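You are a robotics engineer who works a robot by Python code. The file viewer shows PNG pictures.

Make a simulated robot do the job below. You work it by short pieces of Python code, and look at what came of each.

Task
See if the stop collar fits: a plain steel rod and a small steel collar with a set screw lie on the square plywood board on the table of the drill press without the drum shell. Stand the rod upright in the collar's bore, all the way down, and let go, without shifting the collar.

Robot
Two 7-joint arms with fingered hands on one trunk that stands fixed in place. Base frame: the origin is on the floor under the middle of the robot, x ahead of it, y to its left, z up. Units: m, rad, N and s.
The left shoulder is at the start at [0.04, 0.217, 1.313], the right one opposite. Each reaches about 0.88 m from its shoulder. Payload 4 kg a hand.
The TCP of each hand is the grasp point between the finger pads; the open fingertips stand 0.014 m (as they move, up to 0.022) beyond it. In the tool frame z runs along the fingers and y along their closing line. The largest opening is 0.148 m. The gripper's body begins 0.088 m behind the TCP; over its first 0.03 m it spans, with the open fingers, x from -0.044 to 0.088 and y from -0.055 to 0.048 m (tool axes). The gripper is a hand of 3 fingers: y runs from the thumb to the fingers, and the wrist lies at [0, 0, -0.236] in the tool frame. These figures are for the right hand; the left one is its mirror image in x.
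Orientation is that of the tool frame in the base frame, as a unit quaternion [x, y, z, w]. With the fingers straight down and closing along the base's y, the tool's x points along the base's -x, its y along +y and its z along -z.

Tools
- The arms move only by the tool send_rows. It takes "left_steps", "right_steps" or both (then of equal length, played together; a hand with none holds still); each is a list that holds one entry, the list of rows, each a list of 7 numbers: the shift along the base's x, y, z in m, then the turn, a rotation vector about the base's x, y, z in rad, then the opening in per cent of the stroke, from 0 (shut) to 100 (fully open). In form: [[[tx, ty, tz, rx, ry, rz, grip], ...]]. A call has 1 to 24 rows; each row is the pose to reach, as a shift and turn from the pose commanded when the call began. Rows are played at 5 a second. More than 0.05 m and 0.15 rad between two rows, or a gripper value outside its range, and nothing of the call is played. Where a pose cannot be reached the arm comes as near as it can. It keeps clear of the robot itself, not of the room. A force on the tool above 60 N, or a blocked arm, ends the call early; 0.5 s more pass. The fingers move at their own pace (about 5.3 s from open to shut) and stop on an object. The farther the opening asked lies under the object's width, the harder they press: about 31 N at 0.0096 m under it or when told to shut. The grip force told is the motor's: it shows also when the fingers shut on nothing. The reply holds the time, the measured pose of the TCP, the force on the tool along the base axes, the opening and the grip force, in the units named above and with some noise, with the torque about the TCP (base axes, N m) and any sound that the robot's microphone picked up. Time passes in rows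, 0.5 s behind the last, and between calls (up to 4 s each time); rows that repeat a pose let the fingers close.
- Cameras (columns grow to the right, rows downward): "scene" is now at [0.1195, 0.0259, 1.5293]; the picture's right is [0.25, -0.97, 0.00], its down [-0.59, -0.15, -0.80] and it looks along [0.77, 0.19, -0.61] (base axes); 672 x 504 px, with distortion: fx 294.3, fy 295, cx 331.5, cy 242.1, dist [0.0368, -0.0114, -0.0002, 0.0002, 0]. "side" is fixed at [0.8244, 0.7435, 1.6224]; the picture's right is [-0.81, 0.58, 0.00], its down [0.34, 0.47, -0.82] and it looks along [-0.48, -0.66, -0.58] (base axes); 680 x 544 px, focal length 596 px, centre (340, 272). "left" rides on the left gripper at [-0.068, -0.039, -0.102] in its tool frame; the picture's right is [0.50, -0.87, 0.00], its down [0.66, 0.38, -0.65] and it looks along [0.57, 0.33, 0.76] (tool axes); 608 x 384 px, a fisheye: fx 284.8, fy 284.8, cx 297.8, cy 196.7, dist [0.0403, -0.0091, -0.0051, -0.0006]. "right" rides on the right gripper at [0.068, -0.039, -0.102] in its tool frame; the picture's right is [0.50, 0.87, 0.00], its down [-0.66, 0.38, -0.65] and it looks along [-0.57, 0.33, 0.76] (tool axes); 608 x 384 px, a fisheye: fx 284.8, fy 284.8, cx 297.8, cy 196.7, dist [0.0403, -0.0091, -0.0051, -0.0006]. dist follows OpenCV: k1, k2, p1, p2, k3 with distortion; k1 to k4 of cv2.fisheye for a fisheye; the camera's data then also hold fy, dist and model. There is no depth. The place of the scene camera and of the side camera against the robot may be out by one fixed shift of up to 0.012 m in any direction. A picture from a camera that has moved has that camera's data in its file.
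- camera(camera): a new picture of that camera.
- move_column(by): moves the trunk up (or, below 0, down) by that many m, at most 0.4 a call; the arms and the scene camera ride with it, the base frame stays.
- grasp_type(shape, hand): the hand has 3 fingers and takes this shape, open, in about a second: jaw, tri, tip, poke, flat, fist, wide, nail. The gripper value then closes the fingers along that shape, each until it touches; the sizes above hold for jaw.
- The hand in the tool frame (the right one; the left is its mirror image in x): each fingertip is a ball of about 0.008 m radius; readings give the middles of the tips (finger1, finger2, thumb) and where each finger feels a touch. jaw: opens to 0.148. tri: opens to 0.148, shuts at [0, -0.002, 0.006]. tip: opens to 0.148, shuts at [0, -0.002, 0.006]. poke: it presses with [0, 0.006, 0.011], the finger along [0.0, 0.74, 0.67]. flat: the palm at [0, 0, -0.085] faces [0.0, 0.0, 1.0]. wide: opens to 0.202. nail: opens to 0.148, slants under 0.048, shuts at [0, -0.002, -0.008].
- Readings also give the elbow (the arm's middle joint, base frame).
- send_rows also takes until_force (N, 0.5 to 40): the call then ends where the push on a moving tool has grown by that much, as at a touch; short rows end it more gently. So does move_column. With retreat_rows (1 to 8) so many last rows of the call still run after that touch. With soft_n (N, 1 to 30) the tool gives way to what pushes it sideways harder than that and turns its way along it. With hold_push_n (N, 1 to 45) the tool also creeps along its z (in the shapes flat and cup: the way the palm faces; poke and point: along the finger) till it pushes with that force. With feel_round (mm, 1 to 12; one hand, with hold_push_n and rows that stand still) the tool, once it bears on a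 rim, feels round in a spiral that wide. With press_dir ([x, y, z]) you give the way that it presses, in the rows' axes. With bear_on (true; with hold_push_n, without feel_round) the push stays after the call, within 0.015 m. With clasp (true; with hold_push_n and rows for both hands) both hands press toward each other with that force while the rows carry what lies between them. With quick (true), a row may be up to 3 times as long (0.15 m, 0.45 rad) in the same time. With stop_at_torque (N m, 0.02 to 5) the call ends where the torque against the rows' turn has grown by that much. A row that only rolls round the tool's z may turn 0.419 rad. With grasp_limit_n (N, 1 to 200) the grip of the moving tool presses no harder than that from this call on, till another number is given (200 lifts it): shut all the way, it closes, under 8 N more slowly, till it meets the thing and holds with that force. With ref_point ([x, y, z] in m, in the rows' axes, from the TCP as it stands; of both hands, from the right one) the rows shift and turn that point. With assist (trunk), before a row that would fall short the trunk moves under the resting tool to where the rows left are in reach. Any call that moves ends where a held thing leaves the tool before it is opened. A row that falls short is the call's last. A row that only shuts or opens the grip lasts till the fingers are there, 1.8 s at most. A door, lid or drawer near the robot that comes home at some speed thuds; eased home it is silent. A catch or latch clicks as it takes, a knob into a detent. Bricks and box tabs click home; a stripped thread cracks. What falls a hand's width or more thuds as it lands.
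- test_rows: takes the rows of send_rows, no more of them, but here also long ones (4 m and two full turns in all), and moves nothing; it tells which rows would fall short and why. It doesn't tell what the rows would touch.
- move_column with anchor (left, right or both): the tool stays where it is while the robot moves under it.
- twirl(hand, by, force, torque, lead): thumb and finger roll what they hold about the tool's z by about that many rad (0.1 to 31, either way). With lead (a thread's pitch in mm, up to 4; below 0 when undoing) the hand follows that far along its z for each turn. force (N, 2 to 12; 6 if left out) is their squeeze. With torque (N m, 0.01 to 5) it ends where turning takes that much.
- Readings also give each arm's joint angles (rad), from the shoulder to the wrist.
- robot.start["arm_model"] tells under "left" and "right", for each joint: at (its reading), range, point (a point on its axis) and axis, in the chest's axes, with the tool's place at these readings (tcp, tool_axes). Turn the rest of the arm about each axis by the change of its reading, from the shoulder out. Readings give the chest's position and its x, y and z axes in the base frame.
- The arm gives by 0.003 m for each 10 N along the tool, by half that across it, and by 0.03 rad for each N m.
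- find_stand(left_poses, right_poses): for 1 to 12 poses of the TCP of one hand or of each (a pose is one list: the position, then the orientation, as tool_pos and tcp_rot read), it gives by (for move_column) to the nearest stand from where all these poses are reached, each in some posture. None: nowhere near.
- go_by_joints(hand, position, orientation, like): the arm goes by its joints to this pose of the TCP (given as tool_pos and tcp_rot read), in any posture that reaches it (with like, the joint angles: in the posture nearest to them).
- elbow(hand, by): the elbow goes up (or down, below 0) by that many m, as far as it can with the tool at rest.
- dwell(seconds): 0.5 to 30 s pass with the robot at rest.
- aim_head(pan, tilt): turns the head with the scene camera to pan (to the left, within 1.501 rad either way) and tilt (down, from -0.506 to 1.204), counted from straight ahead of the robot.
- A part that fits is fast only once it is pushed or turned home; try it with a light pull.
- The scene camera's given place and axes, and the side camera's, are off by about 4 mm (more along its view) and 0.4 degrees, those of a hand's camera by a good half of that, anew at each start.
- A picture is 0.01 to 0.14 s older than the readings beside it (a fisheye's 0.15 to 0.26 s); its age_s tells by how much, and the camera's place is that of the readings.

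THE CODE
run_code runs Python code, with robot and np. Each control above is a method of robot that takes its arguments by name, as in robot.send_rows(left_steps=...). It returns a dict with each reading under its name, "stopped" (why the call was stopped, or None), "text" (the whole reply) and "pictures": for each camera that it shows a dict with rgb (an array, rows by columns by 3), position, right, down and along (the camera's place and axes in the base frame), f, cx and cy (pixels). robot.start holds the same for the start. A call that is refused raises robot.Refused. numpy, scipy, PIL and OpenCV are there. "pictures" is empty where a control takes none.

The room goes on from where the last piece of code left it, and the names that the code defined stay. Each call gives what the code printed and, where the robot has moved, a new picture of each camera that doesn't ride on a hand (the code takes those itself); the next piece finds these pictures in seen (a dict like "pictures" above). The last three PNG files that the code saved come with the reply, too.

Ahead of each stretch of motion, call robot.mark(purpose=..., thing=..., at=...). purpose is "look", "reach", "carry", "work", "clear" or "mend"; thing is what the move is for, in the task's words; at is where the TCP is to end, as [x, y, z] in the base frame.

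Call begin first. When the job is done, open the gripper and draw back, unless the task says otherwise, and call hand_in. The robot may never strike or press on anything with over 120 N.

Request:
begin()

```text
The code runs in /workdir/runs/start0.
time_s: 0.0
left_tool_pos: [0.3084, 0.3326, 1.3639]
left_tcp_rot: [0.0, 1.0, -0.001, -0.001]
left_contact_force: [1.0, 0.2, -0.1]
left_moment: [-0.01, -0.01, -0.01]
left_finger_gap: 0.1479
left_gripper_force: 0.0
left_shape: jaw
left_fingertips: [[-0.0703, 0.0412, 0.0054], [0.0714, 0.0411, 0.0053], [-0.0006, -0.0823, 0.0059]]
left_joint angles: [-0.058, 2.25, 0.588, 1.991, -1.438, 2.046, -1.566]
left_elbow: [0.0789, 0.4897, 1.5531]
right_tool_pos: [0.3118, -0.0264, 1.3616]
right_tcp_rot: [0.0, 1.0, 0.0, -0.001]
right_contact_force: [-0.4, -0.1, -0.7]
right_moment: [-0.01, -0.01, -0.03]
right_finger_gap: 0.1478
right_gripper_force: 0.0
right_shape: jaw
right_fingertips: [[0.07, 0.0411, 0.0057], [-0.0705, 0.0416, 0.006], [-0.0001, -0.0819, 0.0052]]
right_joint angles: [2.07, 0.262, -1.154, 1.874, -1.833, 2.414, 2.477]
right_elbow: [0.3491, -0.2845, 1.4953]
trunk travel left (down, up): [-0.483, 0.023]
chest position: [0.0043, 0.0019, 1.3127]
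chest axes: [[1.0, 0.0, -0.0033], [0.0, 1.0, -0.0013], [0.0033, 0.0013, 1.0]]
head pan, tilt: [0.248, 0.646]
at 0 s; pictures: scene, side
```

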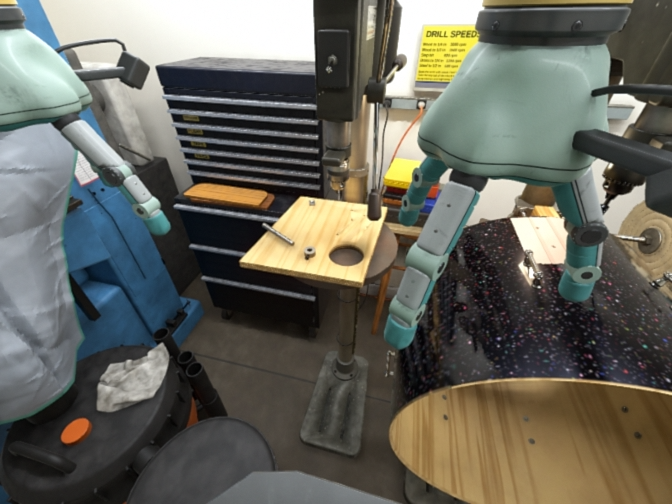

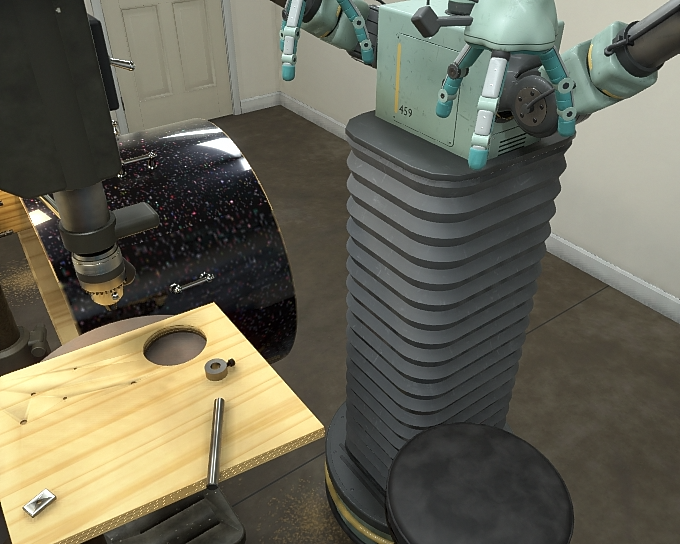

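```python
import cv2, json
from PIL import Image
s=robot.start
print(s.keys())
for k,v in s['pictures'].items():
    print(k,{a:(b if a!='rgb' else b.shape) for a,b in v.items()})
print(s['arm_model'])
def crop(p,box,k,name):
    im=Image.fromarray(p['rgb']).crop(box)
    im=im.resize((im.width*k,im.height*k),Image.BICUBIC); im.save(name)
P0=s['pictures']
crop(P0['scene'],(230,150,410,300),6,'a.png')
crop(P0['side'],(130,310,290,510),6,'b.png')
```

```text
dict_keys(['stopped', 'text', 'time_s', 'left_tool_pos', 'left_tcp_rot', 'left_contact_force', 'left_moment', 'left_finger_gap', 'left_gripper_force', 'left_shape', 'left_fingertips', 'left_joint angles', 'left_elbow', 'right_tool_pos', 'right_tcp_rot', 'right_contact_force', 'right_moment', 'right_finger_gap', 'right_gripper_force', 'right_shape', 'right_fingertips', 'right_joint angles', 'right_elbow', 'trunk travel left (down, up)', 'chest position', 'chest axes', 'head pan, tilt', 'pictures', 'arm_model'])
scene {'position': array([0.1195, 0.0259, 1.5293]), 'right': array([ 2.452e-01, -9.695e-01,  5.000e-04]), 'down': array([-0.5866, -0.1487, -0.7961]), 'along': array([ 0.7719,  0.1949, -0.6051]), 'f': 294.3, 'cx': 331.5, 'cy': 242.1, 'fy': 295.0, 'dist': array([ 0.0368, -0.0114, -0.0002,  0.0002,  0.    ]), 'model': 'radial', 'age_s': 0.04, 'rgb': (504, 672, 3)}
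right {'position': array([ 0.2452, -0.0658,  1.4648]), 'right': array([-5.009e-01,  8.655e-01,  7.000e-04]), 'down': array([0.657 , 0.3797, 0.6512]), 'along': array([ 0.5634,  0.3267, -0.7588]), 'f': 284.8, 'cx': 297.8, 'cy': 196.7, 'fy': 284.8, 'dist': array([ 0.0403, -0.0091, -0.0051, -0.0006]), 'model': 'fisheye', 'age_s': 0.228, 'rgb': (384, 608, 3)}
left {'position': array([0.3762, 0.2933, 1.465 ]), 'right': array([-5.007e-01, -8.656e-01,  6.000e-04]), 'down': array([-0.655 ,  0.3793,  0.6536]), 'along': array([-0.566 ,  0.3269, -0.7568]), 'f': 284.8, 'cx': 297.8, 'cy': 196.7, 'fy': 284.8, 'dist': array([ 0.0403, -0.0091, -0.0051, -0.0006]), 'model': 'fisheye', 'age_s': 0.2, 'rgb': (384, 608, 3)}
side {'position': array([0.8244, 0.7435, 1.6224]), 'right': array([-0.8112,  0.5848,  0.    ]), 'down': array([ 0.3375,  0.4682, -0.8166]), 'along': array([-0.4776, -0.6625, -0.5771]), 'f': 596.2, 'cx': 340.0, 'cy': 272.0, 'age_s': 0.033, 'rgb': (544, 680, 3)}
{'left': {'at': [-0.05812, 2.25008, 0.5887, 1.99107, -1.4378, 2.0457, -1.56486], 'range': [[-1.15192, 2.96706], [-0.40143, 2.56563], [-2.56563, 2.56563], [0.03491, 2.51327], [-2.86234, 2.86234], [-2.86234, 2.86234], [-3.00197, 3.00197]], 'point': [[0.0357, 0.1447, 0.0011], [0.0357, 0.2148, 0.0012], [0.0395, 0.3, 0.0701], [0.074, 0.4882, 0.2423], [0.1535, 0.4487, 0.2728], [0.2981, 0.3285, 0.2908], [0.2984, 0.3286, 0.2358]], 'axis': [[0.0, -1.0, -0.0013], [0.9985, 0.0001, -0.0548], [-0.0344, -0.7771, -0.6284], [0.519, 0.5234, -0.6758], [-0.7657, 0.6361, -0.0954], [0.0027, 0.8649, 0.502], [-0.0053, -0.0021, 1.0]], 'slides': [False, False, False, False, False, False, False], 'tcp': [0.2993, 0.329, 0.0551], 'tool_axes': [[-1.0, 0.0002, -0.0053], [0.0002, 1.0, 0.0021], [0.0053, 0.0021, -1.0]]}, 'right': {'at': [2.07048, 0.26232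, -1.15279, 1.87431, -1.83347, 2.41362, 2.4768], 'range': [[-1.15192, 2.96706], [-0.40143, 2.56563], [-2.56563, 2.56563], [0.03491, 2.51327], [-2.86234, 2.86234], [-2.86234, 2.86234], [-3.00197, 3.00197]], 'point': [[0.0357, -0.1482, 0.0007], [0.0357, -0.2183, 0.0007], [0.1284, -0.2468, 0.0516], [0.3451, -0.2867, 0.1847], [0.3481, -0.2045, 0.2299], [0.3024, -0.0309, 0.2885], [0.3027, -0.0307, 0.2335]], 'axis': [[0.0, -1.0, -0.0013], [0.482, 0.0012, -0.8761], [0.8462, -0.2599, 0.4652], [-0.5328, -0.393, 0.7495], [-0.2415, 0.9194, 0.3104], [-0.6792, 0.5352, -0.5022], [0.0047, 0.0021, -1.0]], 'slides': [False, False, False, False, False, False, False], 'tcp': [0.3035, -0.0304, 0.0528], 'tool_axes': [[-1.0, -0.0001, -0.0047], [-0.0001, 1.0, 0.0021], [0.0047, 0.0021, -1.0]]}}
at 0 s; pictures: a.png, b.png
```

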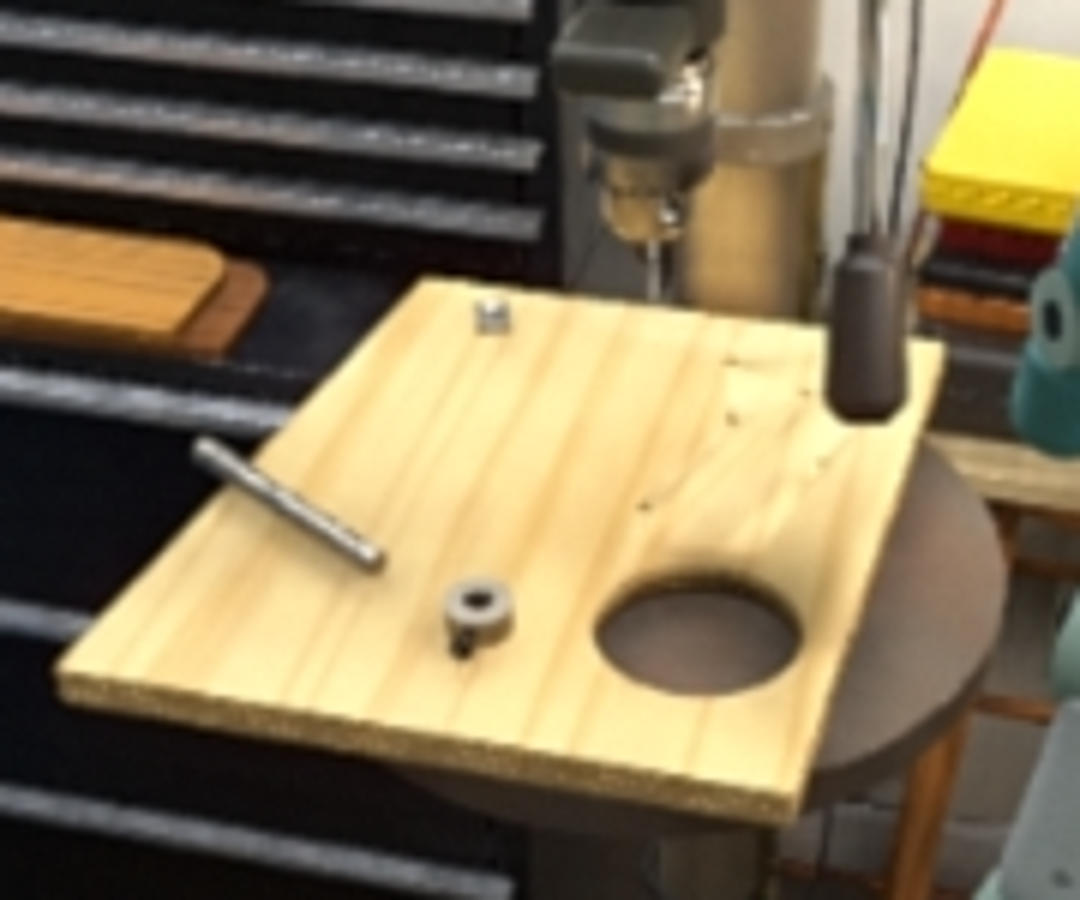

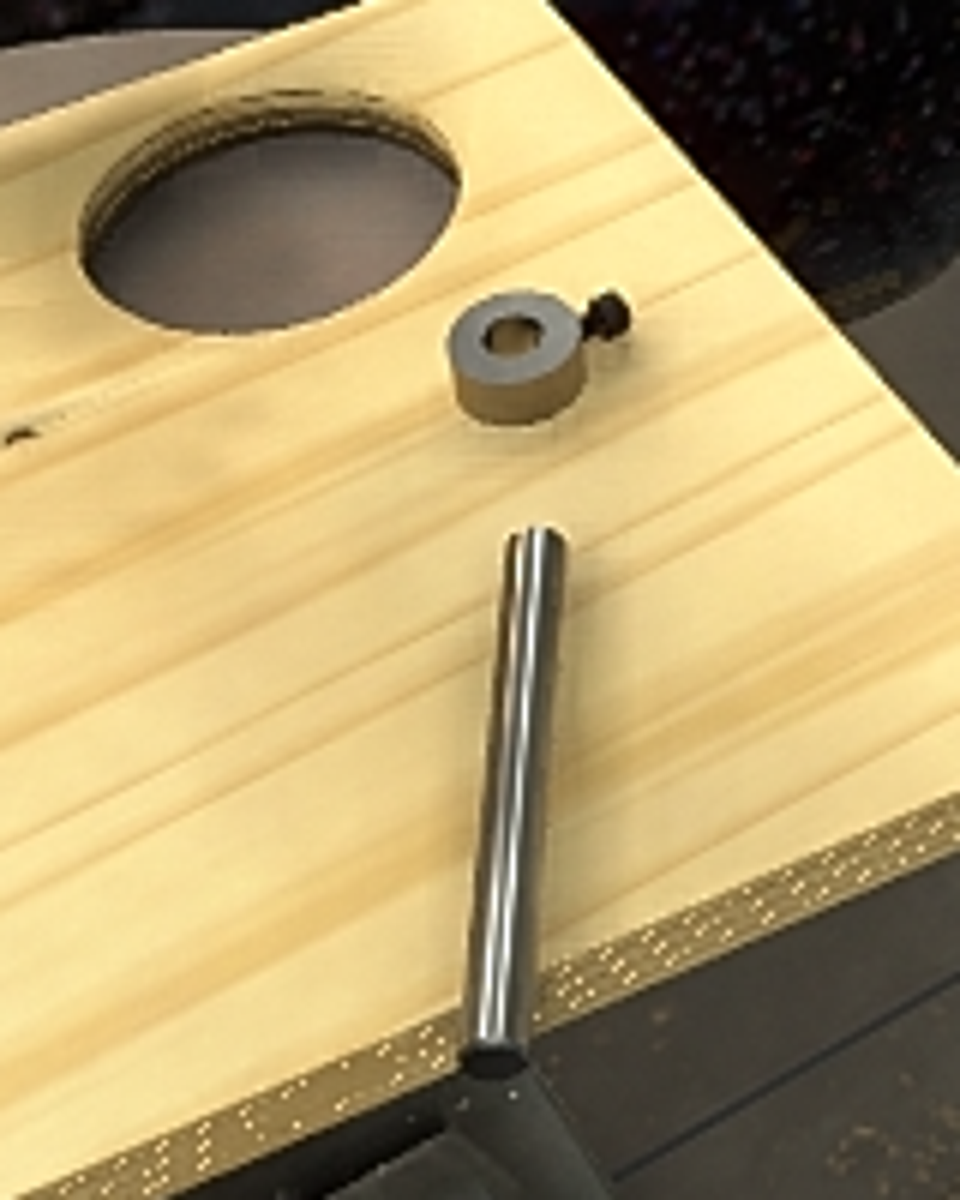

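```python
from scipy.spatial.transform import Rotation as Rot
from scipy.optimize import least_squares
np.set_printoptions(precision=4,suppress=True,linewidth=150)
def K(p): return np.array([[p['f'],0,p['cx']],[0,p.get('fy',p['f']),p['cy']],[0,0,1.]])
def Rc(p):
    R=np.array([p['right'],p['down'],p['along']]).T
    u,_,vt=np.linalg.svd(R); return u@vt
def ray(p,uv):
    uv=np.array(uv,float).reshape(-1,1,2)
    if p.get('model')=='fisheye': n=cv2.fisheye.undistortPoints(uv,K(p),np.array(p['dist']))
    else: n=cv2.undistortPoints(uv,K(p),np.array(p.get('dist',np.zeros(5))))
    n=n.reshape(-1,2); d=np.c_[n,np.ones(len(n))]@Rc(p).T
    d/=np.linalg.norm(d,axis=1)[:,None]
    return d[0] if len(d)==1 else d
def proj(p,X):
    X=np.array(X,float).reshape(-1,3); c=(X-p['position'])@Rc(p)
    if p.get('model')=='fisheye':
        r=np.hypot(c[:,0],c[:,1]); th=np.arctan2(r,c[:,2]); k=p['dist']
        td=th*(1+k[0]*th**2+k[1]*th**4+k[2]*th**6+k[3]*th**8)
        uv=np.c_[p['f']*td*c[:,0]/r+p['cx'],p['fy']*td*c[:,1]/r+p['cy']]
    else:
        uv=cv2.projectPoints(c.reshape(-1,1,3),np.zeros(3),np.zeros(3),K(p),np.array(p.get('dist',np.zeros(5)),float))[0].reshape(-1,2)
    return uv[0] if len(uv)==1 else uv
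def tri(obs):
    A=np.zeros((3,3));b=np.zeros(3)
    for p,uv in obs:
        d=ray(p,uv);M=np.eye(3)-np.outer(d,d);A+=M;b+=M@p['position']
    X=np.linalg.solve(A,b)
    return X,[np.linalg.norm(np.cross(X-p['position'],ray(p,uv))) for p,uv in obs]
def onz(p,uv,z):
    d=ray(p,uv); return p['position']+d*(z-p['position'][2])/d[2]
sc,sd=P0['scene'],P0['side']
A=lambda x,y:(230+(x+.5)/6-.5,150+(y+.5)/6-.5)
B=lambda x,y:(130+(x+.5)/6-.5,310+(y+.5)/6-.5)
pts={'collar top':(A(478,600),B(514,336)),'rod in':(A(375,560),B(537,540)),'rod out':(A(202,450),B(494,1058)),
'hole':(A(699,628),B(271,208)),'cornerFL':(A(57,668),(324,428)),'cornerFR':(A(797,795),(214,303)),'sharp':(A(492,316),(39,502))}
for k,(a,b) in pts.items(): print(k,*tri([(sc,a),(sd,b)]))
crop(P0['scene'],(260,0,460,240),4,'a.png')
crop(P0['side'],(0,0,340,544),2,'b.png')
Image.fromarray(np.vstack([P0['left']['rgb'],P0['right']['rgb']])).save('c.png')
```

```text
collar top [0.6335 0.2101 1.0938] [np.float64(0.00023394807379949174), np.float64(0.000233948073799532)]
rod in [0.6537 0.2608 1.0893] [np.float64(4.07712179768338e-06), np.float64(4.077121797671008e-06)]
rod out [0.7123 0.3637 1.0886] [np.float64(0.0006025003062614506), np.float64(0.0006025003062612492)]
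hole [0.6546 0.1256 1.0793] [np.float64(0.0008565982578438852), np.float64(0.0008565982578438698)]
cornerFL [0.5716 0.3616 1.0787] [np.float64(0.0001895499144816855), np.float64(0.00018954991448178436)]
cornerFR [0.5717 0.073  1.0787] [np.float64(0.0016275023893574736), np.float64(0.0016275023893575703)]
sharp [0.862  0.2759 1.086 ] [np.float64(0.00042855219349400534), np.float64(0.00042855219349405255)]
at 0 s; pictures: a.png, b.png, c.png
```

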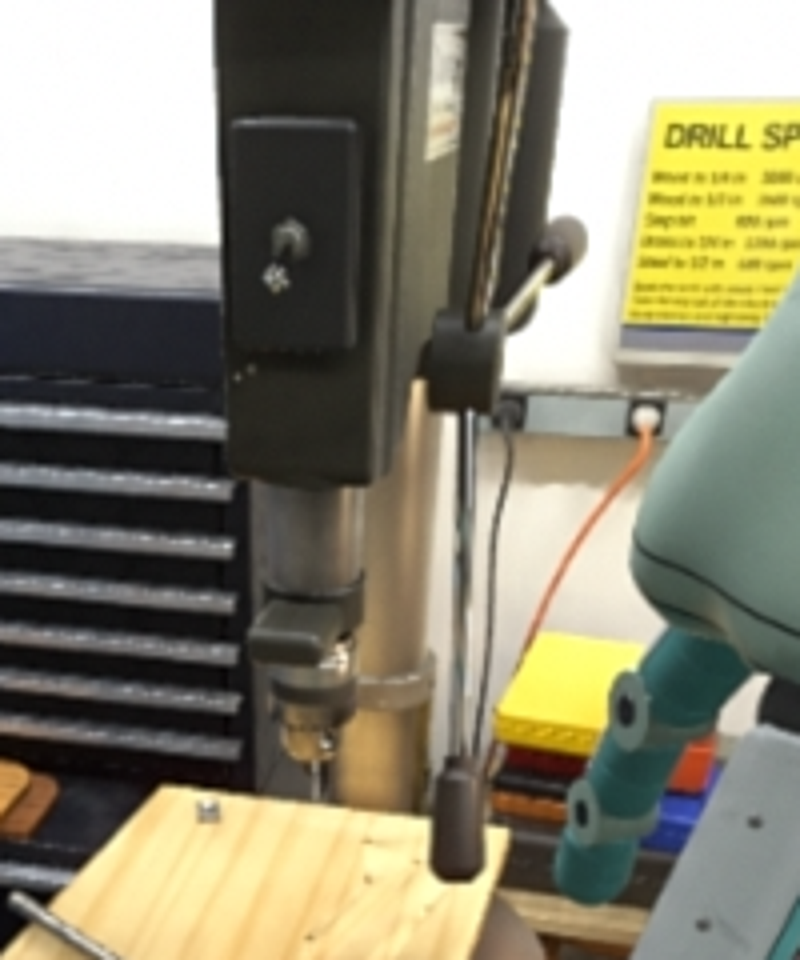

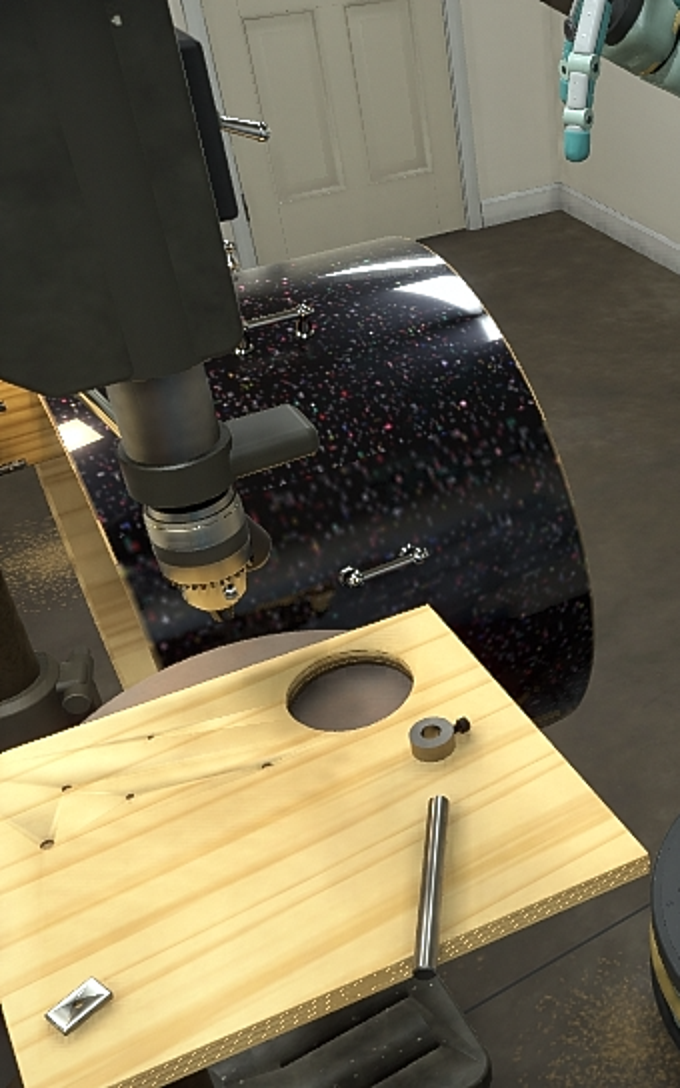

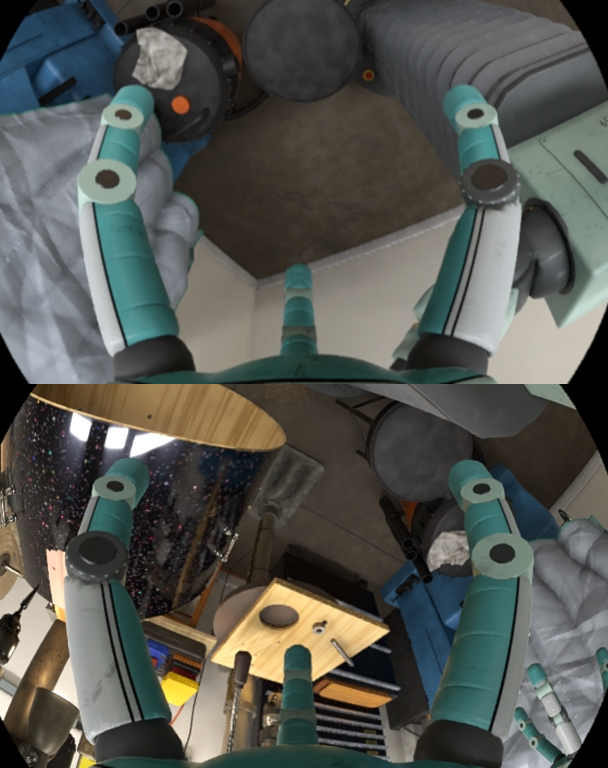

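```python
A2=lambda x,y:(260+(x+.5)/4-.5,(y+.5)/4-.5)
B2=lambda x,y:((x+.5)/2-.5,(y+.5)/2-.5)
for k,(a,b) in {'toggle':(A2(275,277),B2(262,131)),'arm tip':(A2(285,645),B2(305,428)),'chuck':(A2(308,750),B2(215,598)),'head FL low':(A2(228,475),B2(243,345))}.items(): print(k,*tri([(sc,a),(sd,b)]))
am=s['arm_model']['left']
def fk(q,chest=np.array(s['chest position']),CA=np.array(s['chest axes']).T):
    R=np.eye(3);t=np.zeros(3);pts=[]
    for i in range(7):
        p=np.array(am['point'][i]);a=np.array(am['axis'][i]);a=a/np.linalg.norm(a)
        pts.append(chest+CA@(R@p+t))
        Ri=Rot.from_rotvec(a*(q[i]-am['at'][i])).as_matrix()
        t=R@(p-Ri@p)+t;R=R@Ri
    return chest+CA@(R@np.array(am['tcp'])+t),CA@R@np.array(am['tool_axes']).T,np.array(pts)
print(fk(am['at']))
for e in [0.035,0.1,0.2,0.3,0.4,0.5,0.6,0.7]:
    q=list(am['at']);q[3]=e;P=fk(q)[2];print(e,np.linalg.norm(P[5]-P[1]))
rin=np.array([0.6537,0.2608,1.086]);rout=np.array([0.7123,0.3637,1.086]);rc=(rin+rout)/2;u=(rout-rin)/np.linalg.norm(rout-rin)
def frame(x,z):
    z=np.array(z,float);z/=np.linalg.norm(z);x=np.array(x,float);x=x-z*(x@z);x/=np.linalg.norm(x);return Rot.from_matrix(np.c_[x,np.cross(z,x),z])
p0=np.array(s['left_tool_pos']);R0=Rot.from_quat(s['left_tcp_rot'])
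n=np.array([u[1],-u[0],0])
for sg in (-1,1):
  for tl in (0,3,6):
    Rg=frame(sg*u,n*np.sin(np.radians(tl))+np.array([0,0,-1])*np.cos(np.radians(tl)))
    pg=rc-Rg.apply([0,-0.0047,0.008])
    rv=(Rg*R0.inv()).as_rotvec()
    r=robot.test_rows(left_steps=[[[*(pg+[0,0,.06]-p0),*rv,30],[*(pg-p0),*rv,30]]])
    print(sg,tl,pg,r['text'])
crop(sc,(370,140,630,360),4,'a.png')
crop(sd,(420,20,600,180),5,'b.png')
```

```text
toggle [0.6512 0.1662 1.4593] [np.float64(0.001612481163009594), np.float64(0.0016124811630097004)]
arm tip [0.6606 0.1655 1.3027] [np.float64(0.0024488827534859476), np.float64(0.0024488827534864415)]
chuck [0.7277 0.1671 1.2155] [np.float64(0.00015425824955125832), np.float64(0.00015425824955108528)]
head FL low [0.6904 0.2003 1.3729] [np.float64(0.00099810568101279), np.float64(0.0009981056810132011)]
(array([0.3038, 0.331 , 1.3664]), array([[-1.    ,  0.0002,  0.002 ],
       [ 0.0002,  1.    ,  0.0008],
       [-0.002 ,  0.0008, -1.    ]]), array([[0.04  , 0.1466, 1.3135],
       [0.04  , 0.2167, 1.3135],
       [0.044 , 0.302 , 1.3823],
       [0.0791, 0.4904, 1.5541],
       [0.1587, 0.451 , 1.5844],
       [0.3034, 0.3308, 1.6021],
       [0.3035, 0.3308, 1.5471]]))
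0.035 0.644052921929737
0.1 0.6453136131987218
0.2 0.6459463387751323
0.3 0.6449939126454086
0.4 0.6424588438783775
0.5 0.6383478181217519
0.6 0.6326716905384457
0.7 0.6254454749102525
-1 0 [0.6789 0.3146 1.094 ] left hand would fall short: row 1, 2 (row 1: joint 1, 2 at its end (1 is at the shoulder); short by 0.08 m and 0.192 rad; another posture of the arm reaches the last pose; with assist the robot looks for a place from which the rows are in reach)
left fingertips at the last pose, as now bent (base frame): [[0.677, 0.395, 1.089], [0.606, 0.272, 1.089], [0.748, 0.273, 1.089]]
-1 3 [0.6786 0.3148 1.0937] left hand would fall short: row 1, 2 (row 1: joint 1, 2 at its end (1 is at the shoulder); short by 0.068 m and 0.175 rad; another posture of the arm reaches the last pose; with assist the robot looks for a place from which the rows are in reach)
left fingertips at the last pose, as now bent (base frame): [[0.677, 0.395, 1.087], [0.606, 0.272, 1.087], [0.748, 0.273, 1.093]]
-1 6 [0.6782 0.315  1.0935] left hand would fall short: row 1, 2 (row 1: joint 1, 2 at its end (1 is at the shoulder); short by 0.056 m and 0.14 rad; another posture of the arm reaches the last pose; with assist the robot looks for a place from which the rows are in reach)
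left fingertips at the last pose, as now bent (base frame): [[0.677, 0.395, 1.085], [0.607, 0.272, 1.084], [0.748, 0.273, 1.097]]
1 0 [0.6871 0.3099 1.094 ] left hand would fall short: row 1, 2 (row 1: joint 7 at its end (1 is at the shoulder); short by 0.148 m and 0.716 rad; no clear posture reaches the last pose from here; it does with the tool turned by [0.07, -0.244, 0.0] rad about the base axes; with assist the robot looks for a place from which the rows are in reach)
left fingertips at the last pose, as now bent (base frame): [[0.686, 0.227, 1.089], [0.756, 0.35, 1.089], [0.614, 0.349, 1.089]]
1 3 [0.6867 0.3101 1.0942] left hand would fall short: row 1, 2 (row 1: joint 7 at its end (1 is at the shoulder); short by 0.14 m and 0.681 rad; another posture of the arm reaches the last pose; with assist the robot looks for a place from which the rows are in reach)
left fingertips at the last pose, as now bent (base frame): [[0.686, 0.227, 1.092], [0.756, 0.35, 1.092], [0.614, 0.349, 1.085]]
1 6 [0.6863 0.3104 1.0944] left hand would fall short: row 1, 2 (row 1: joint 7 at its end (1 is at the shoulder); short by 0.133 m and 0.646 rad; another posture of the arm reaches the last pose; with assist the robot looks for a place from which the rows are in reach)
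left fingertips at the last pose, as now bent (base frame): [[0.685, 0.227, 1.094], [0.756, 0.35, 1.094], [0.614, 0.349, 1.081]]
at 0 s; pictures: scene, side, a.png, b.png
```

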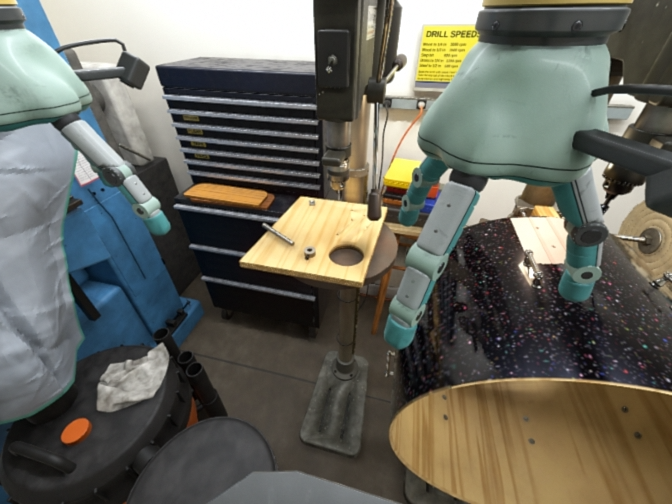

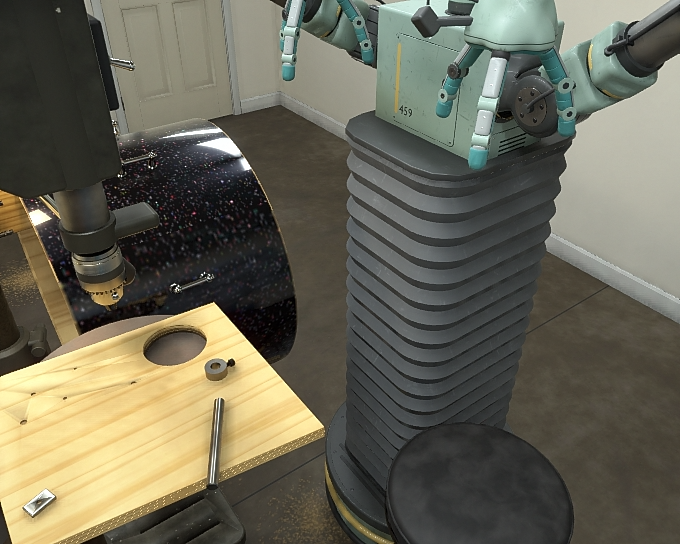

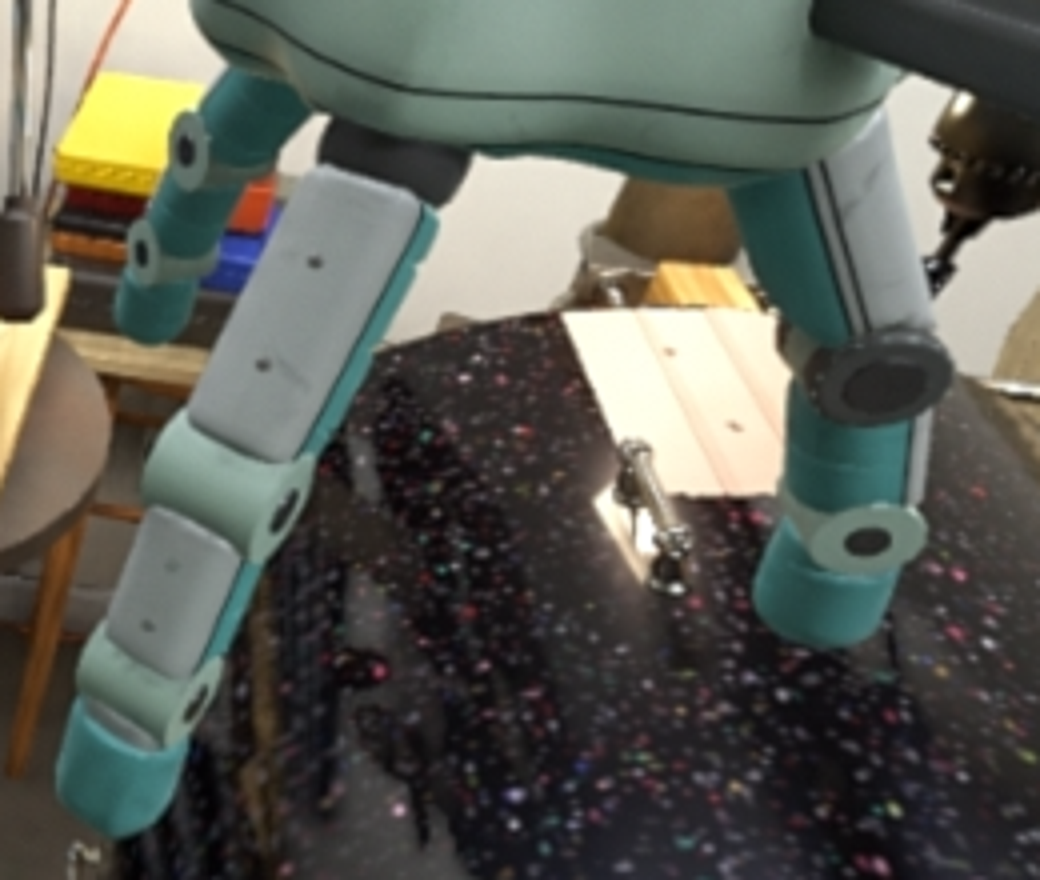

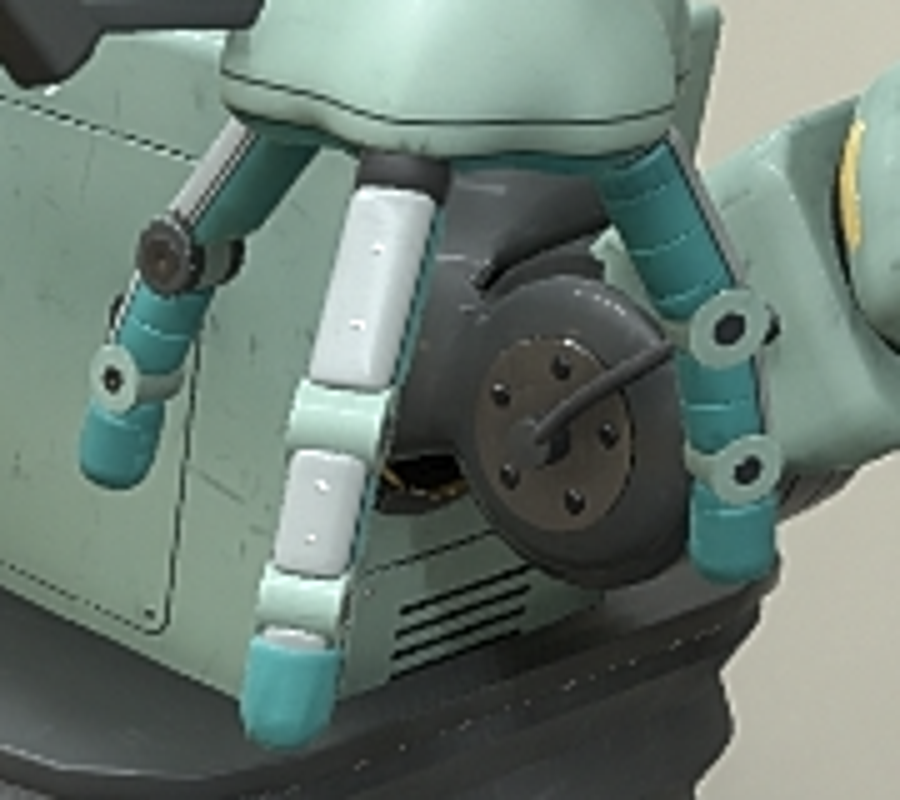

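```python
lo,hi=np.array(am['range']).T
q0=np.array(am['at'])
def ik(p,R,qi,w=0.002):
    def f(q):
        a,b,_=fk(q)
        return np.r_[a-p,0.2*Rot.from_matrix(b@R.as_matrix().T).as_rotvec(),w*(q-qi)]
    r=least_squares(f,np.clip(qi,lo+.03,hi-.03),bounds=(lo+.02,hi-.02))
    return r.x,np.linalg.norm(r.fun[:6])
rng=np.random.default_rng(0)
for sg in (-1,1):
    Rg=frame(sg*u,n*np.sin(np.radians(3))+np.array([0,0,-1])*np.cos(np.radians(3)));pg=rc-Rg.apply([0,-0.0047,0.008])
    print('grasp',sg)
    for i in range(30):
        q,e=ik(pg,Rg,rng.uniform(lo,hi),1e-4)
        if e<1e-3: print(q.round(2),fk(q)[2][3].round(2))
a=np.radians(-40);Ri=frame([0,0,-1],[np.cos(a),np.sin(a),0]);pi=np.array([0.63,0.218,1.16])
print('ins')
for i in range(30):
    q,e=ik(pi,Ri,rng.uniform(lo,hi),1e-4)
    if e<1e-3: print(q.round(2),fk(q)[2][3].round(2))
crop(P0['left'],(0,0,304,384),3,'a.png')
crop(P0['right'],(304,0,608,384),3,'b.png')
crop(sc,(0,0,260,504),2,'c.png')
```

```text
grasp -1
[ 1.39  0.27 -0.44  0.53  2.84  2.29 -1.36] [0.39 0.3  1.27]
[ 1.46  0.35 -0.95  0.53 -2.84  2.12 -1.15] [0.39 0.32 1.29]
[ 1.79  0.04  2.55  0.53  0.17  1.56 -1.32] [0.4  0.25 1.37]
[ 1.48 -0.03  1.02  0.53  1.4   2.13 -1.67] [0.41 0.23 1.29]
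[ 1.73  0.35 -2.19  0.53 -1.48  1.65 -0.93] [0.39 0.32 1.35]
[ 1.48  0.37 -1.05  0.53 -2.73  2.08 -1.12] [0.39 0.32 1.3 ]
[ 1.72 -0.03  2.15  0.53  0.53  1.67 -1.45] [0.4  0.23 1.35]
[ 1.36  0.2  -0.11  0.53  1.07 -2.35 -2.89] [0.4  0.28 1.27]
[ 1.79  0.3  -2.55  0.53 -1.1   1.56 -0.96] [0.39 0.31 1.37]
[ 1.38  0.08  0.39  0.53  1.94  2.33 -1.65] [0.4  0.26 1.27]
[ 1.72 -0.03  2.14  0.53  0.54  1.68 -1.45] [0.4  0.23 1.35]
[ 1.62 -0.06  1.66  0.53 -1.03 -1.86  2.75] [0.41 0.22 1.33]
[ 1.7  -0.04  2.05  0.53 -1.48 -1.71  2.71] [0.4  0.23 1.35]
[ 1.46  0.35 -0.95  0.53 -2.84  2.12 -1.15] [0.39 0.32 1.29]
grasp 1
[ 1.65  0.3  -1.91  0.35 -1.79  1.79  2.1 ] [0.4  0.3  1.33]
[1.58 0.14 0.8  0.05 1.75 1.92 1.83] [0.4  0.29 1.34]
[1.69 0.03 2.22 0.35 0.42 1.73 1.78] [0.4  0.25 1.34]
[ 1.58  0.31 -1.48  0.35  2.13 -1.9   0.14] [0.4  0.3  1.32]
[1.6  0.   1.61 0.35 0.96 1.89 1.67] [0.41 0.25 1.32]
[ 1.49  0.27 -0.82  0.35  1.58 -2.07  0.18] [0.4  0.29 1.31]
[1.55 0.01 1.25 0.35 1.26 1.99 1.63] [0.41 0.25 1.31]
[ 1.45  0.21 -0.35  0.35  2.8   2.16  1.79] [0.4  0.28 1.3 ]
[1.53 0.02 1.14 0.35 1.36 2.02 1.62] [0.4  0.25 1.31]
[ 1.6   0.31 -1.61  0.35  2.23 -1.87  0.12] [0.4  0.3  1.32]
[1.72 0.06 2.49 0.35 0.17 1.68 1.84] [0.4  0.26 1.34]
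[ 1.55  0.3  -1.27  0.35 -2.48  1.96  2.02] [0.4  0.3  1.32]
[ 1.72  0.24 -2.55  0.35 -1.11  1.66  2.08] [0.4  0.29 1.34]
[1.72 0.07 2.55 0.35 0.12 1.67 1.85] [0.4  0.26 1.34]
[ 1.46  0.23 -0.53  0.35  1.33 -2.13  0.18] [0.4  0.29 1.3 ]
[ 1.45  0.1   0.41  0.35  0.39 -2.17  0.01] [0.4  0.26 1.3 ]
[ 1.64  0.3  -1.89  0.35  2.46 -1.8   0.08] [0.4  0.3  1.33]
[1.47 0.07 0.6  0.35 1.84 2.14 1.62] [0.4  0.26 1.3 ]
[ 1.45  0.1   0.37  0.35  0.43 -2.17  0.02] [0.4  0.26 1.3 ]
[ 1.72  0.07  2.55  0.35 -2.02 -1.67 -0.28] [0.4  0.26 1.34]
[ 1.45  0.21 -0.39  0.35  2.84  2.16  1.81] [0.4  0.28 1.3 ]
ins
[ 0.43  0.42  0.04  1.75  1.65 -1.01  1.12] [0.21 0.37 1.02]
[ 0.55  0.83 -0.51  1.75  1.78 -0.37  0.99] [0.2  0.48 1.11]
[ 0.82  1.01 -1.    1.75 -0.04  0.08  2.76] [0.21 0.51 1.18]
[ 0.46  0.22  0.26  1.75  1.63 -1.32  1.14] [0.22 0.3  1.01]
[ 0.77  0.99 -0.92  1.75 -0.61  0.09 -2.98] [0.21 0.51 1.17]
[ 0.85  1.02 -1.04  1.75 -2.84 -0.08 -0.64] [0.21 0.51 1.18]
[ 1.84  0.87 -2.55  1.75 -1.17 -0.91 -1.4 ] [0.29 0.49 1.35]
[ 1.3   1.06 -1.7   1.75 -1.58 -0.38 -1.57] [0.24 0.52 1.26]
[ 0.51  0.78 -0.43  1.75 -1.63  0.45 -2.35] [0.2  0.47 1.09]
[ 0.43  0.49 -0.04  1.75  1.65 -0.9   1.11] [0.2  0.39 1.03]
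[ 0.74  0.98 -0.88  1.75  2.33 -0.11  0.44] [0.21 0.51 1.16]
[ 0.5   0.76 -0.39  1.75  1.73 -0.49  1.04] [0.2  0.46 1.09]
[ 0.89  1.03 -1.1   1.75 -2.44 -0.1  -1.01] [0.21 0.52 1.19]
[ 0.89  1.03 -1.1   1.75  0.66  0.1   2.08] [0.21 0.52 1.19]
[ 1.65  0.99 -2.21  1.75 -1.34 -0.67 -1.5 ] [0.26 0.51 1.31]
[ 0.77  0.99 -0.92  1.75 -0.61  0.09 -2.98] [0.21 0.51 1.17]
[ 0.87  1.02 -1.07  1.75  0.46  0.09  2.27] [0.21 0.51 1.19]
[ 1.72  0.96 -2.33  1.75 -1.28 -0.75 -1.47] [0.27 0.5  1.33]
[ 0.8   1.   -0.96  1.75  2.84 -0.08 -0.06] [0.21 0.51 1.17]
[ 0.45  0.26  0.21  1.75  1.63 -1.25  1.14] [0.22 0.32 1.01]
[ 0.85  1.02 -1.04  1.75 -2.83 -0.08 -0.65] [0.21 0.51 1.18]
[ 0.44  0.34  0.13  1.75 -2.12  1.13 -2.62] [0.21 0.34 1.02]
[ 0.99  1.05 -1.26  1.75  1.08  0.16  1.67] [0.22 0.52 1.21]
[ 1.83  0.88 -2.53  1.75 -1.18 -0.9  -1.41] [0.28 0.49 1.35]
[ 1.68  0.97 -2.27  1.75  1.46  0.71  1.29] [0.26 0.51 1.32]
at 0 s; pictures: a.png, b.png, c.png
```

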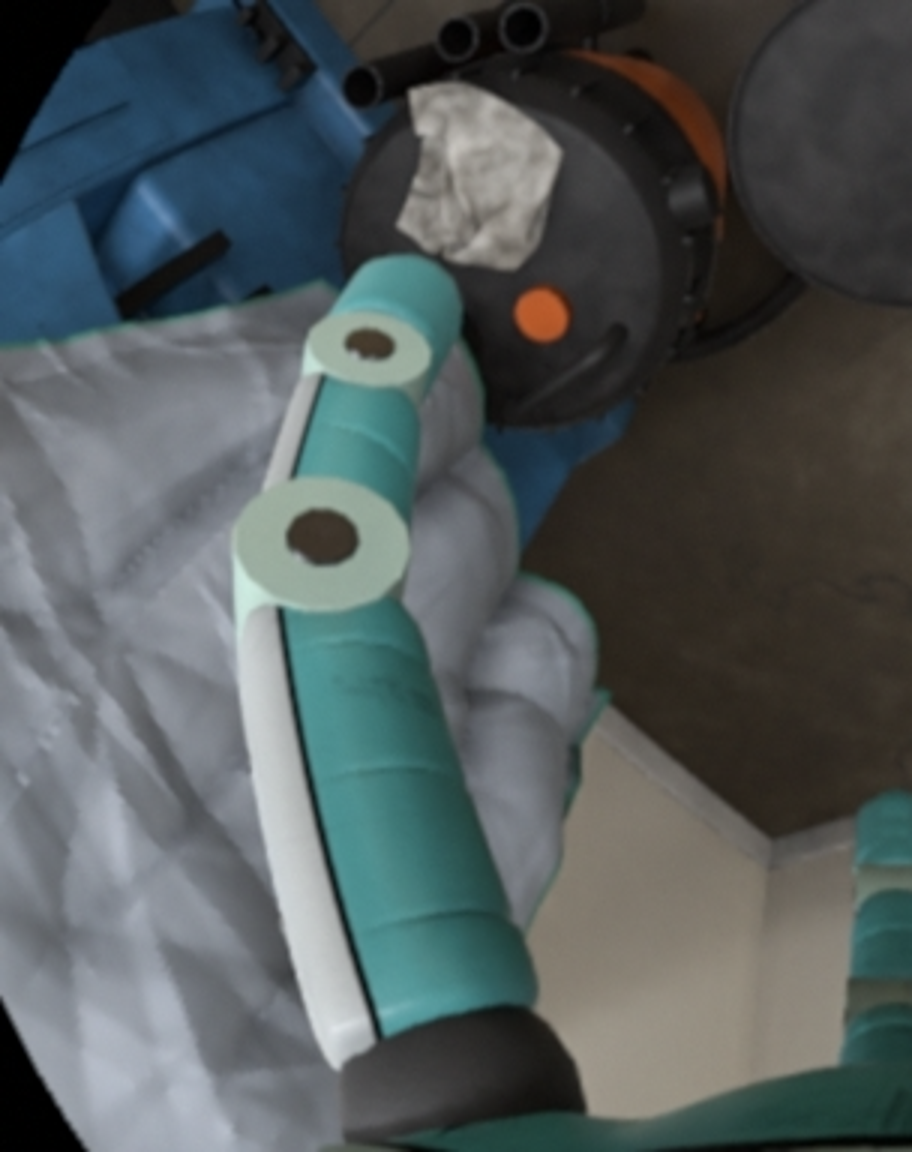

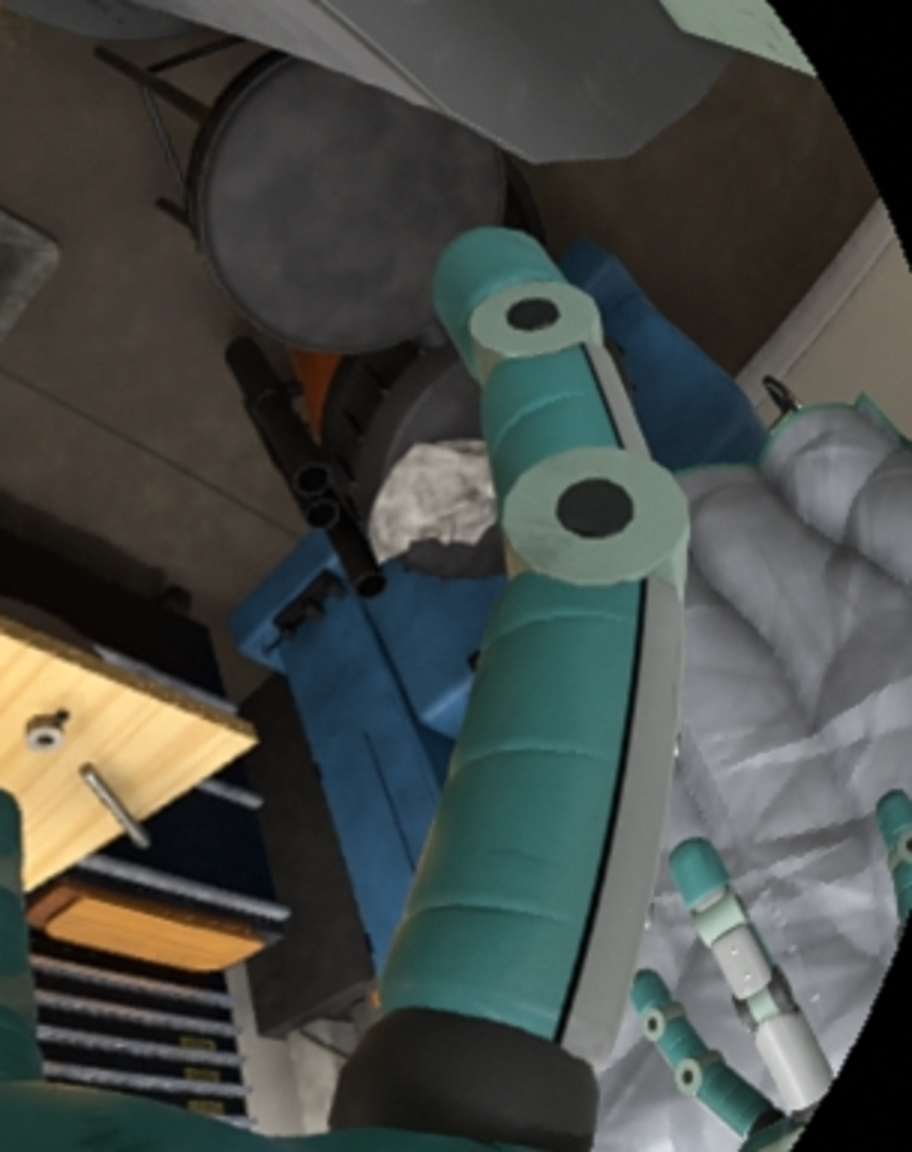

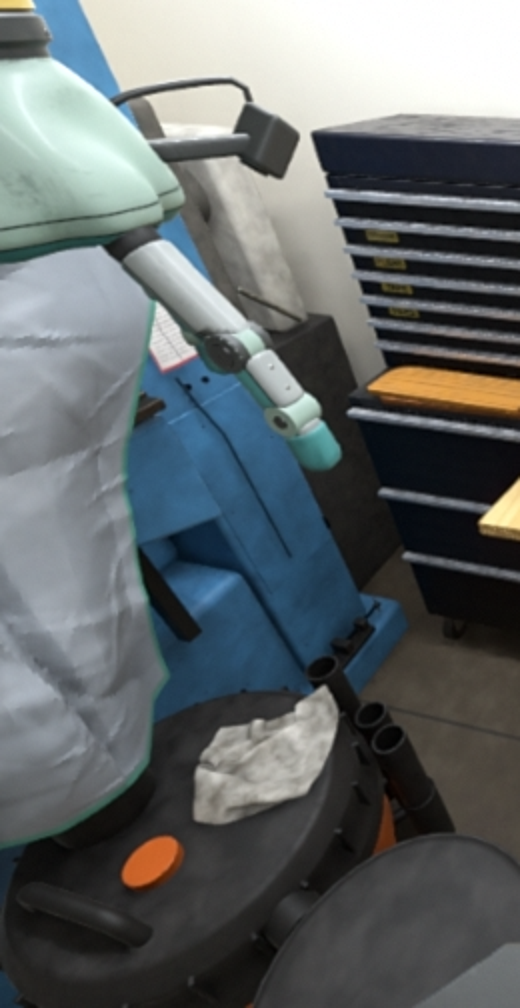

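```python
print(tri([(P0['left'],(110,94)),(sc,(84,339))]))
print(tri([(P0['left'],(608/3,692/3)),(P0['right'],(304+862/3,131))]))
Rg=frame(-u,n*np.sin(np.radians(3))+np.array([0,0,-1])*np.cos(np.radians(3)));pg=rc-Rg.apply([0,-0.0047,0.008])
def row(p,R,g,pb=None,Rb=None):
    pb=p0 if pb is None else pb;Rb=R0 if Rb is None else Rb
    return [*map(float,np.array(p)-pb),*map(float,(R*Rb.inv()).as_rotvec()),float(g)]
Ry=lambda d:Rot.from_euler('y',-d,degrees=True)
Rz=lambda d:Rot.from_euler('z',d,degrees=True)
ppre=pg+[-0.005,0,0.06];Rpre=Ry(4)*Rg
for mid,Rm in [([0.40,0.35,1.18],Rz(20)*R0),([0.45,0.33,1.18],Ry(25)*Rz(20)*R0),([0.45,0.25,1.20],Ry(25)*Rz(20)*R0),([0.45,0.42,1.18],Ry(25)*Rz(20)*R0),([0.50,0.33,1.22],Ry(45)*Rz(20)*R0),([0.50,0.33,1.17],Ry(0)*Rz(30)*R0)]:
    r=robot.test_rows(left_steps=[[row(mid,Rm,60),row(ppre,Rpre,30),row(pg,Rg,30)]]);print(mid,r['text'].split('\n')[0])
# joint path
pv=np.array([0.60,0.33,1.19]);Rv=Ry(4)*Rg
q,e=ik(pv,Rv,np.array([1.9,0.7,-2.0,1.2,-1.6,1.7,-0.8]));print(q,e)
for t in np.linspace(0,1,11):
    a_,b_,P=fk(q0+(q-q0)*t);print(round(t,1),a_,b_[:,2],P[3])
```

```text
(array([0.4564, 0.8629, 0.7672]), [np.float64(0.0006891296434712469), np.float64(0.0006891296434711998)])
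(array([-0.0483,  0.8961,  0.8627]), [np.float64(0.0024292137414617687), np.float64(0.002429213741461696)])
[0.4, 0.35, 1.18] left hand would fall short: row 2, 3 (row 2: joint 1, 2 at its end (1 is at the shoulder); short by 0.04 m and 0.105 rad; another posture of the arm reaches the last pose; with assist the robot looks for a place from which the rows are in reach)
[0.45, 0.33, 1.18] left hand would fall short: row 2, 3 (row 2: joint 1, 2 at its end (1 is at the shoulder); short by 0.029 m and 0.105 rad; another posture of the arm reaches the last pose; with assist the robot looks for a place from which the rows are in reach)
[0.45, 0.25, 1.2] left hand would fall short: row 2, 3 (row 2: joint 1, 2 at its end (1 is at the shoulder); short by 0.033 m and 0.105 rad; another posture of the arm reaches the last pose; with assist the robot looks for a place from which the rows are in reach)
[0.45, 0.42, 1.18] left hand would fall short: row 2, 3 (row 2: joint 1, 2 at its end (1 is at the shoulder); short by 0.03 m and 0.087 rad; another posture of the arm reaches the last pose; with assist the robot looks for a place from which the rows are in reach)
[0.5, 0.33, 1.22] left hand would fall short: row 2, 3 (row 2: joint 1, 2 at its end (1 is at the shoulder); short by 0.024 m and 0.122 rad; another posture of the arm reaches the last pose; with assist the robot looks for a place from which the rows are in reach)
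[0.5, 0.33, 1.17] left hand would fall short: row 2, 3 (row 2: joint 1, 2 at its end (1 is at the shoulder); short by 0.044 m and 0.14 rad; another posture of the arm reaches the last pose; with assist the robot looks for a place from which the rows are in reach)
[ 2.0152  0.7109 -2.0408  1.2611 -1.7424  1.6835 -0.5647] 1.410921686909781e-05
0.0 [0.3038 0.331  1.3664] [ 0.002   0.0008 -1.    ] [0.0791 0.4904 1.5541]
0.1 [0.3094 0.3902 1.355 ] [ 0.092  -0.1557 -0.9835] [0.0397 0.5279 1.5071]
0.2 [0.3181 0.4356 1.324 ] [ 0.1654 -0.3025 -0.9387] [0.0212 0.5564 1.4499]
0.3 [0.3368 0.4595 1.2793] [ 0.2064 -0.4312 -0.8784] [0.0259 0.5747 1.3909]
0.4 [0.3674 0.4586 1.2306] [ 0.207  -0.5332 -0.8203] [0.0524 0.5821 1.3393]
0.5 [0.407  0.4356 1.1875] [ 0.1699 -0.598  -0.7833] [0.0963 0.5787 1.3026]
0.6 [0.4496 0.3984 1.1559] [ 0.109  -0.6137 -0.782 ] [0.1506 0.5651 1.2865]
0.7 [0.4904 0.3584 1.1379] [ 0.0481 -0.5683 -0.8215] [0.2069 0.5424 1.2931]
0.8 [0.5282 0.3279 1.1346] [ 0.0157 -0.4536 -0.8911] [0.2569 0.512  1.3216]
0.9 [0.5645 0.317  1.1494] [ 0.0356 -0.2692 -0.9624] [0.2935 0.4756 1.3684]
1.0 [0.6  0.33 1.19] [ 0.115  -0.0259 -0.9931] [0.3115 0.4348 1.4277]
at 0 s; pictures: scene, side
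```

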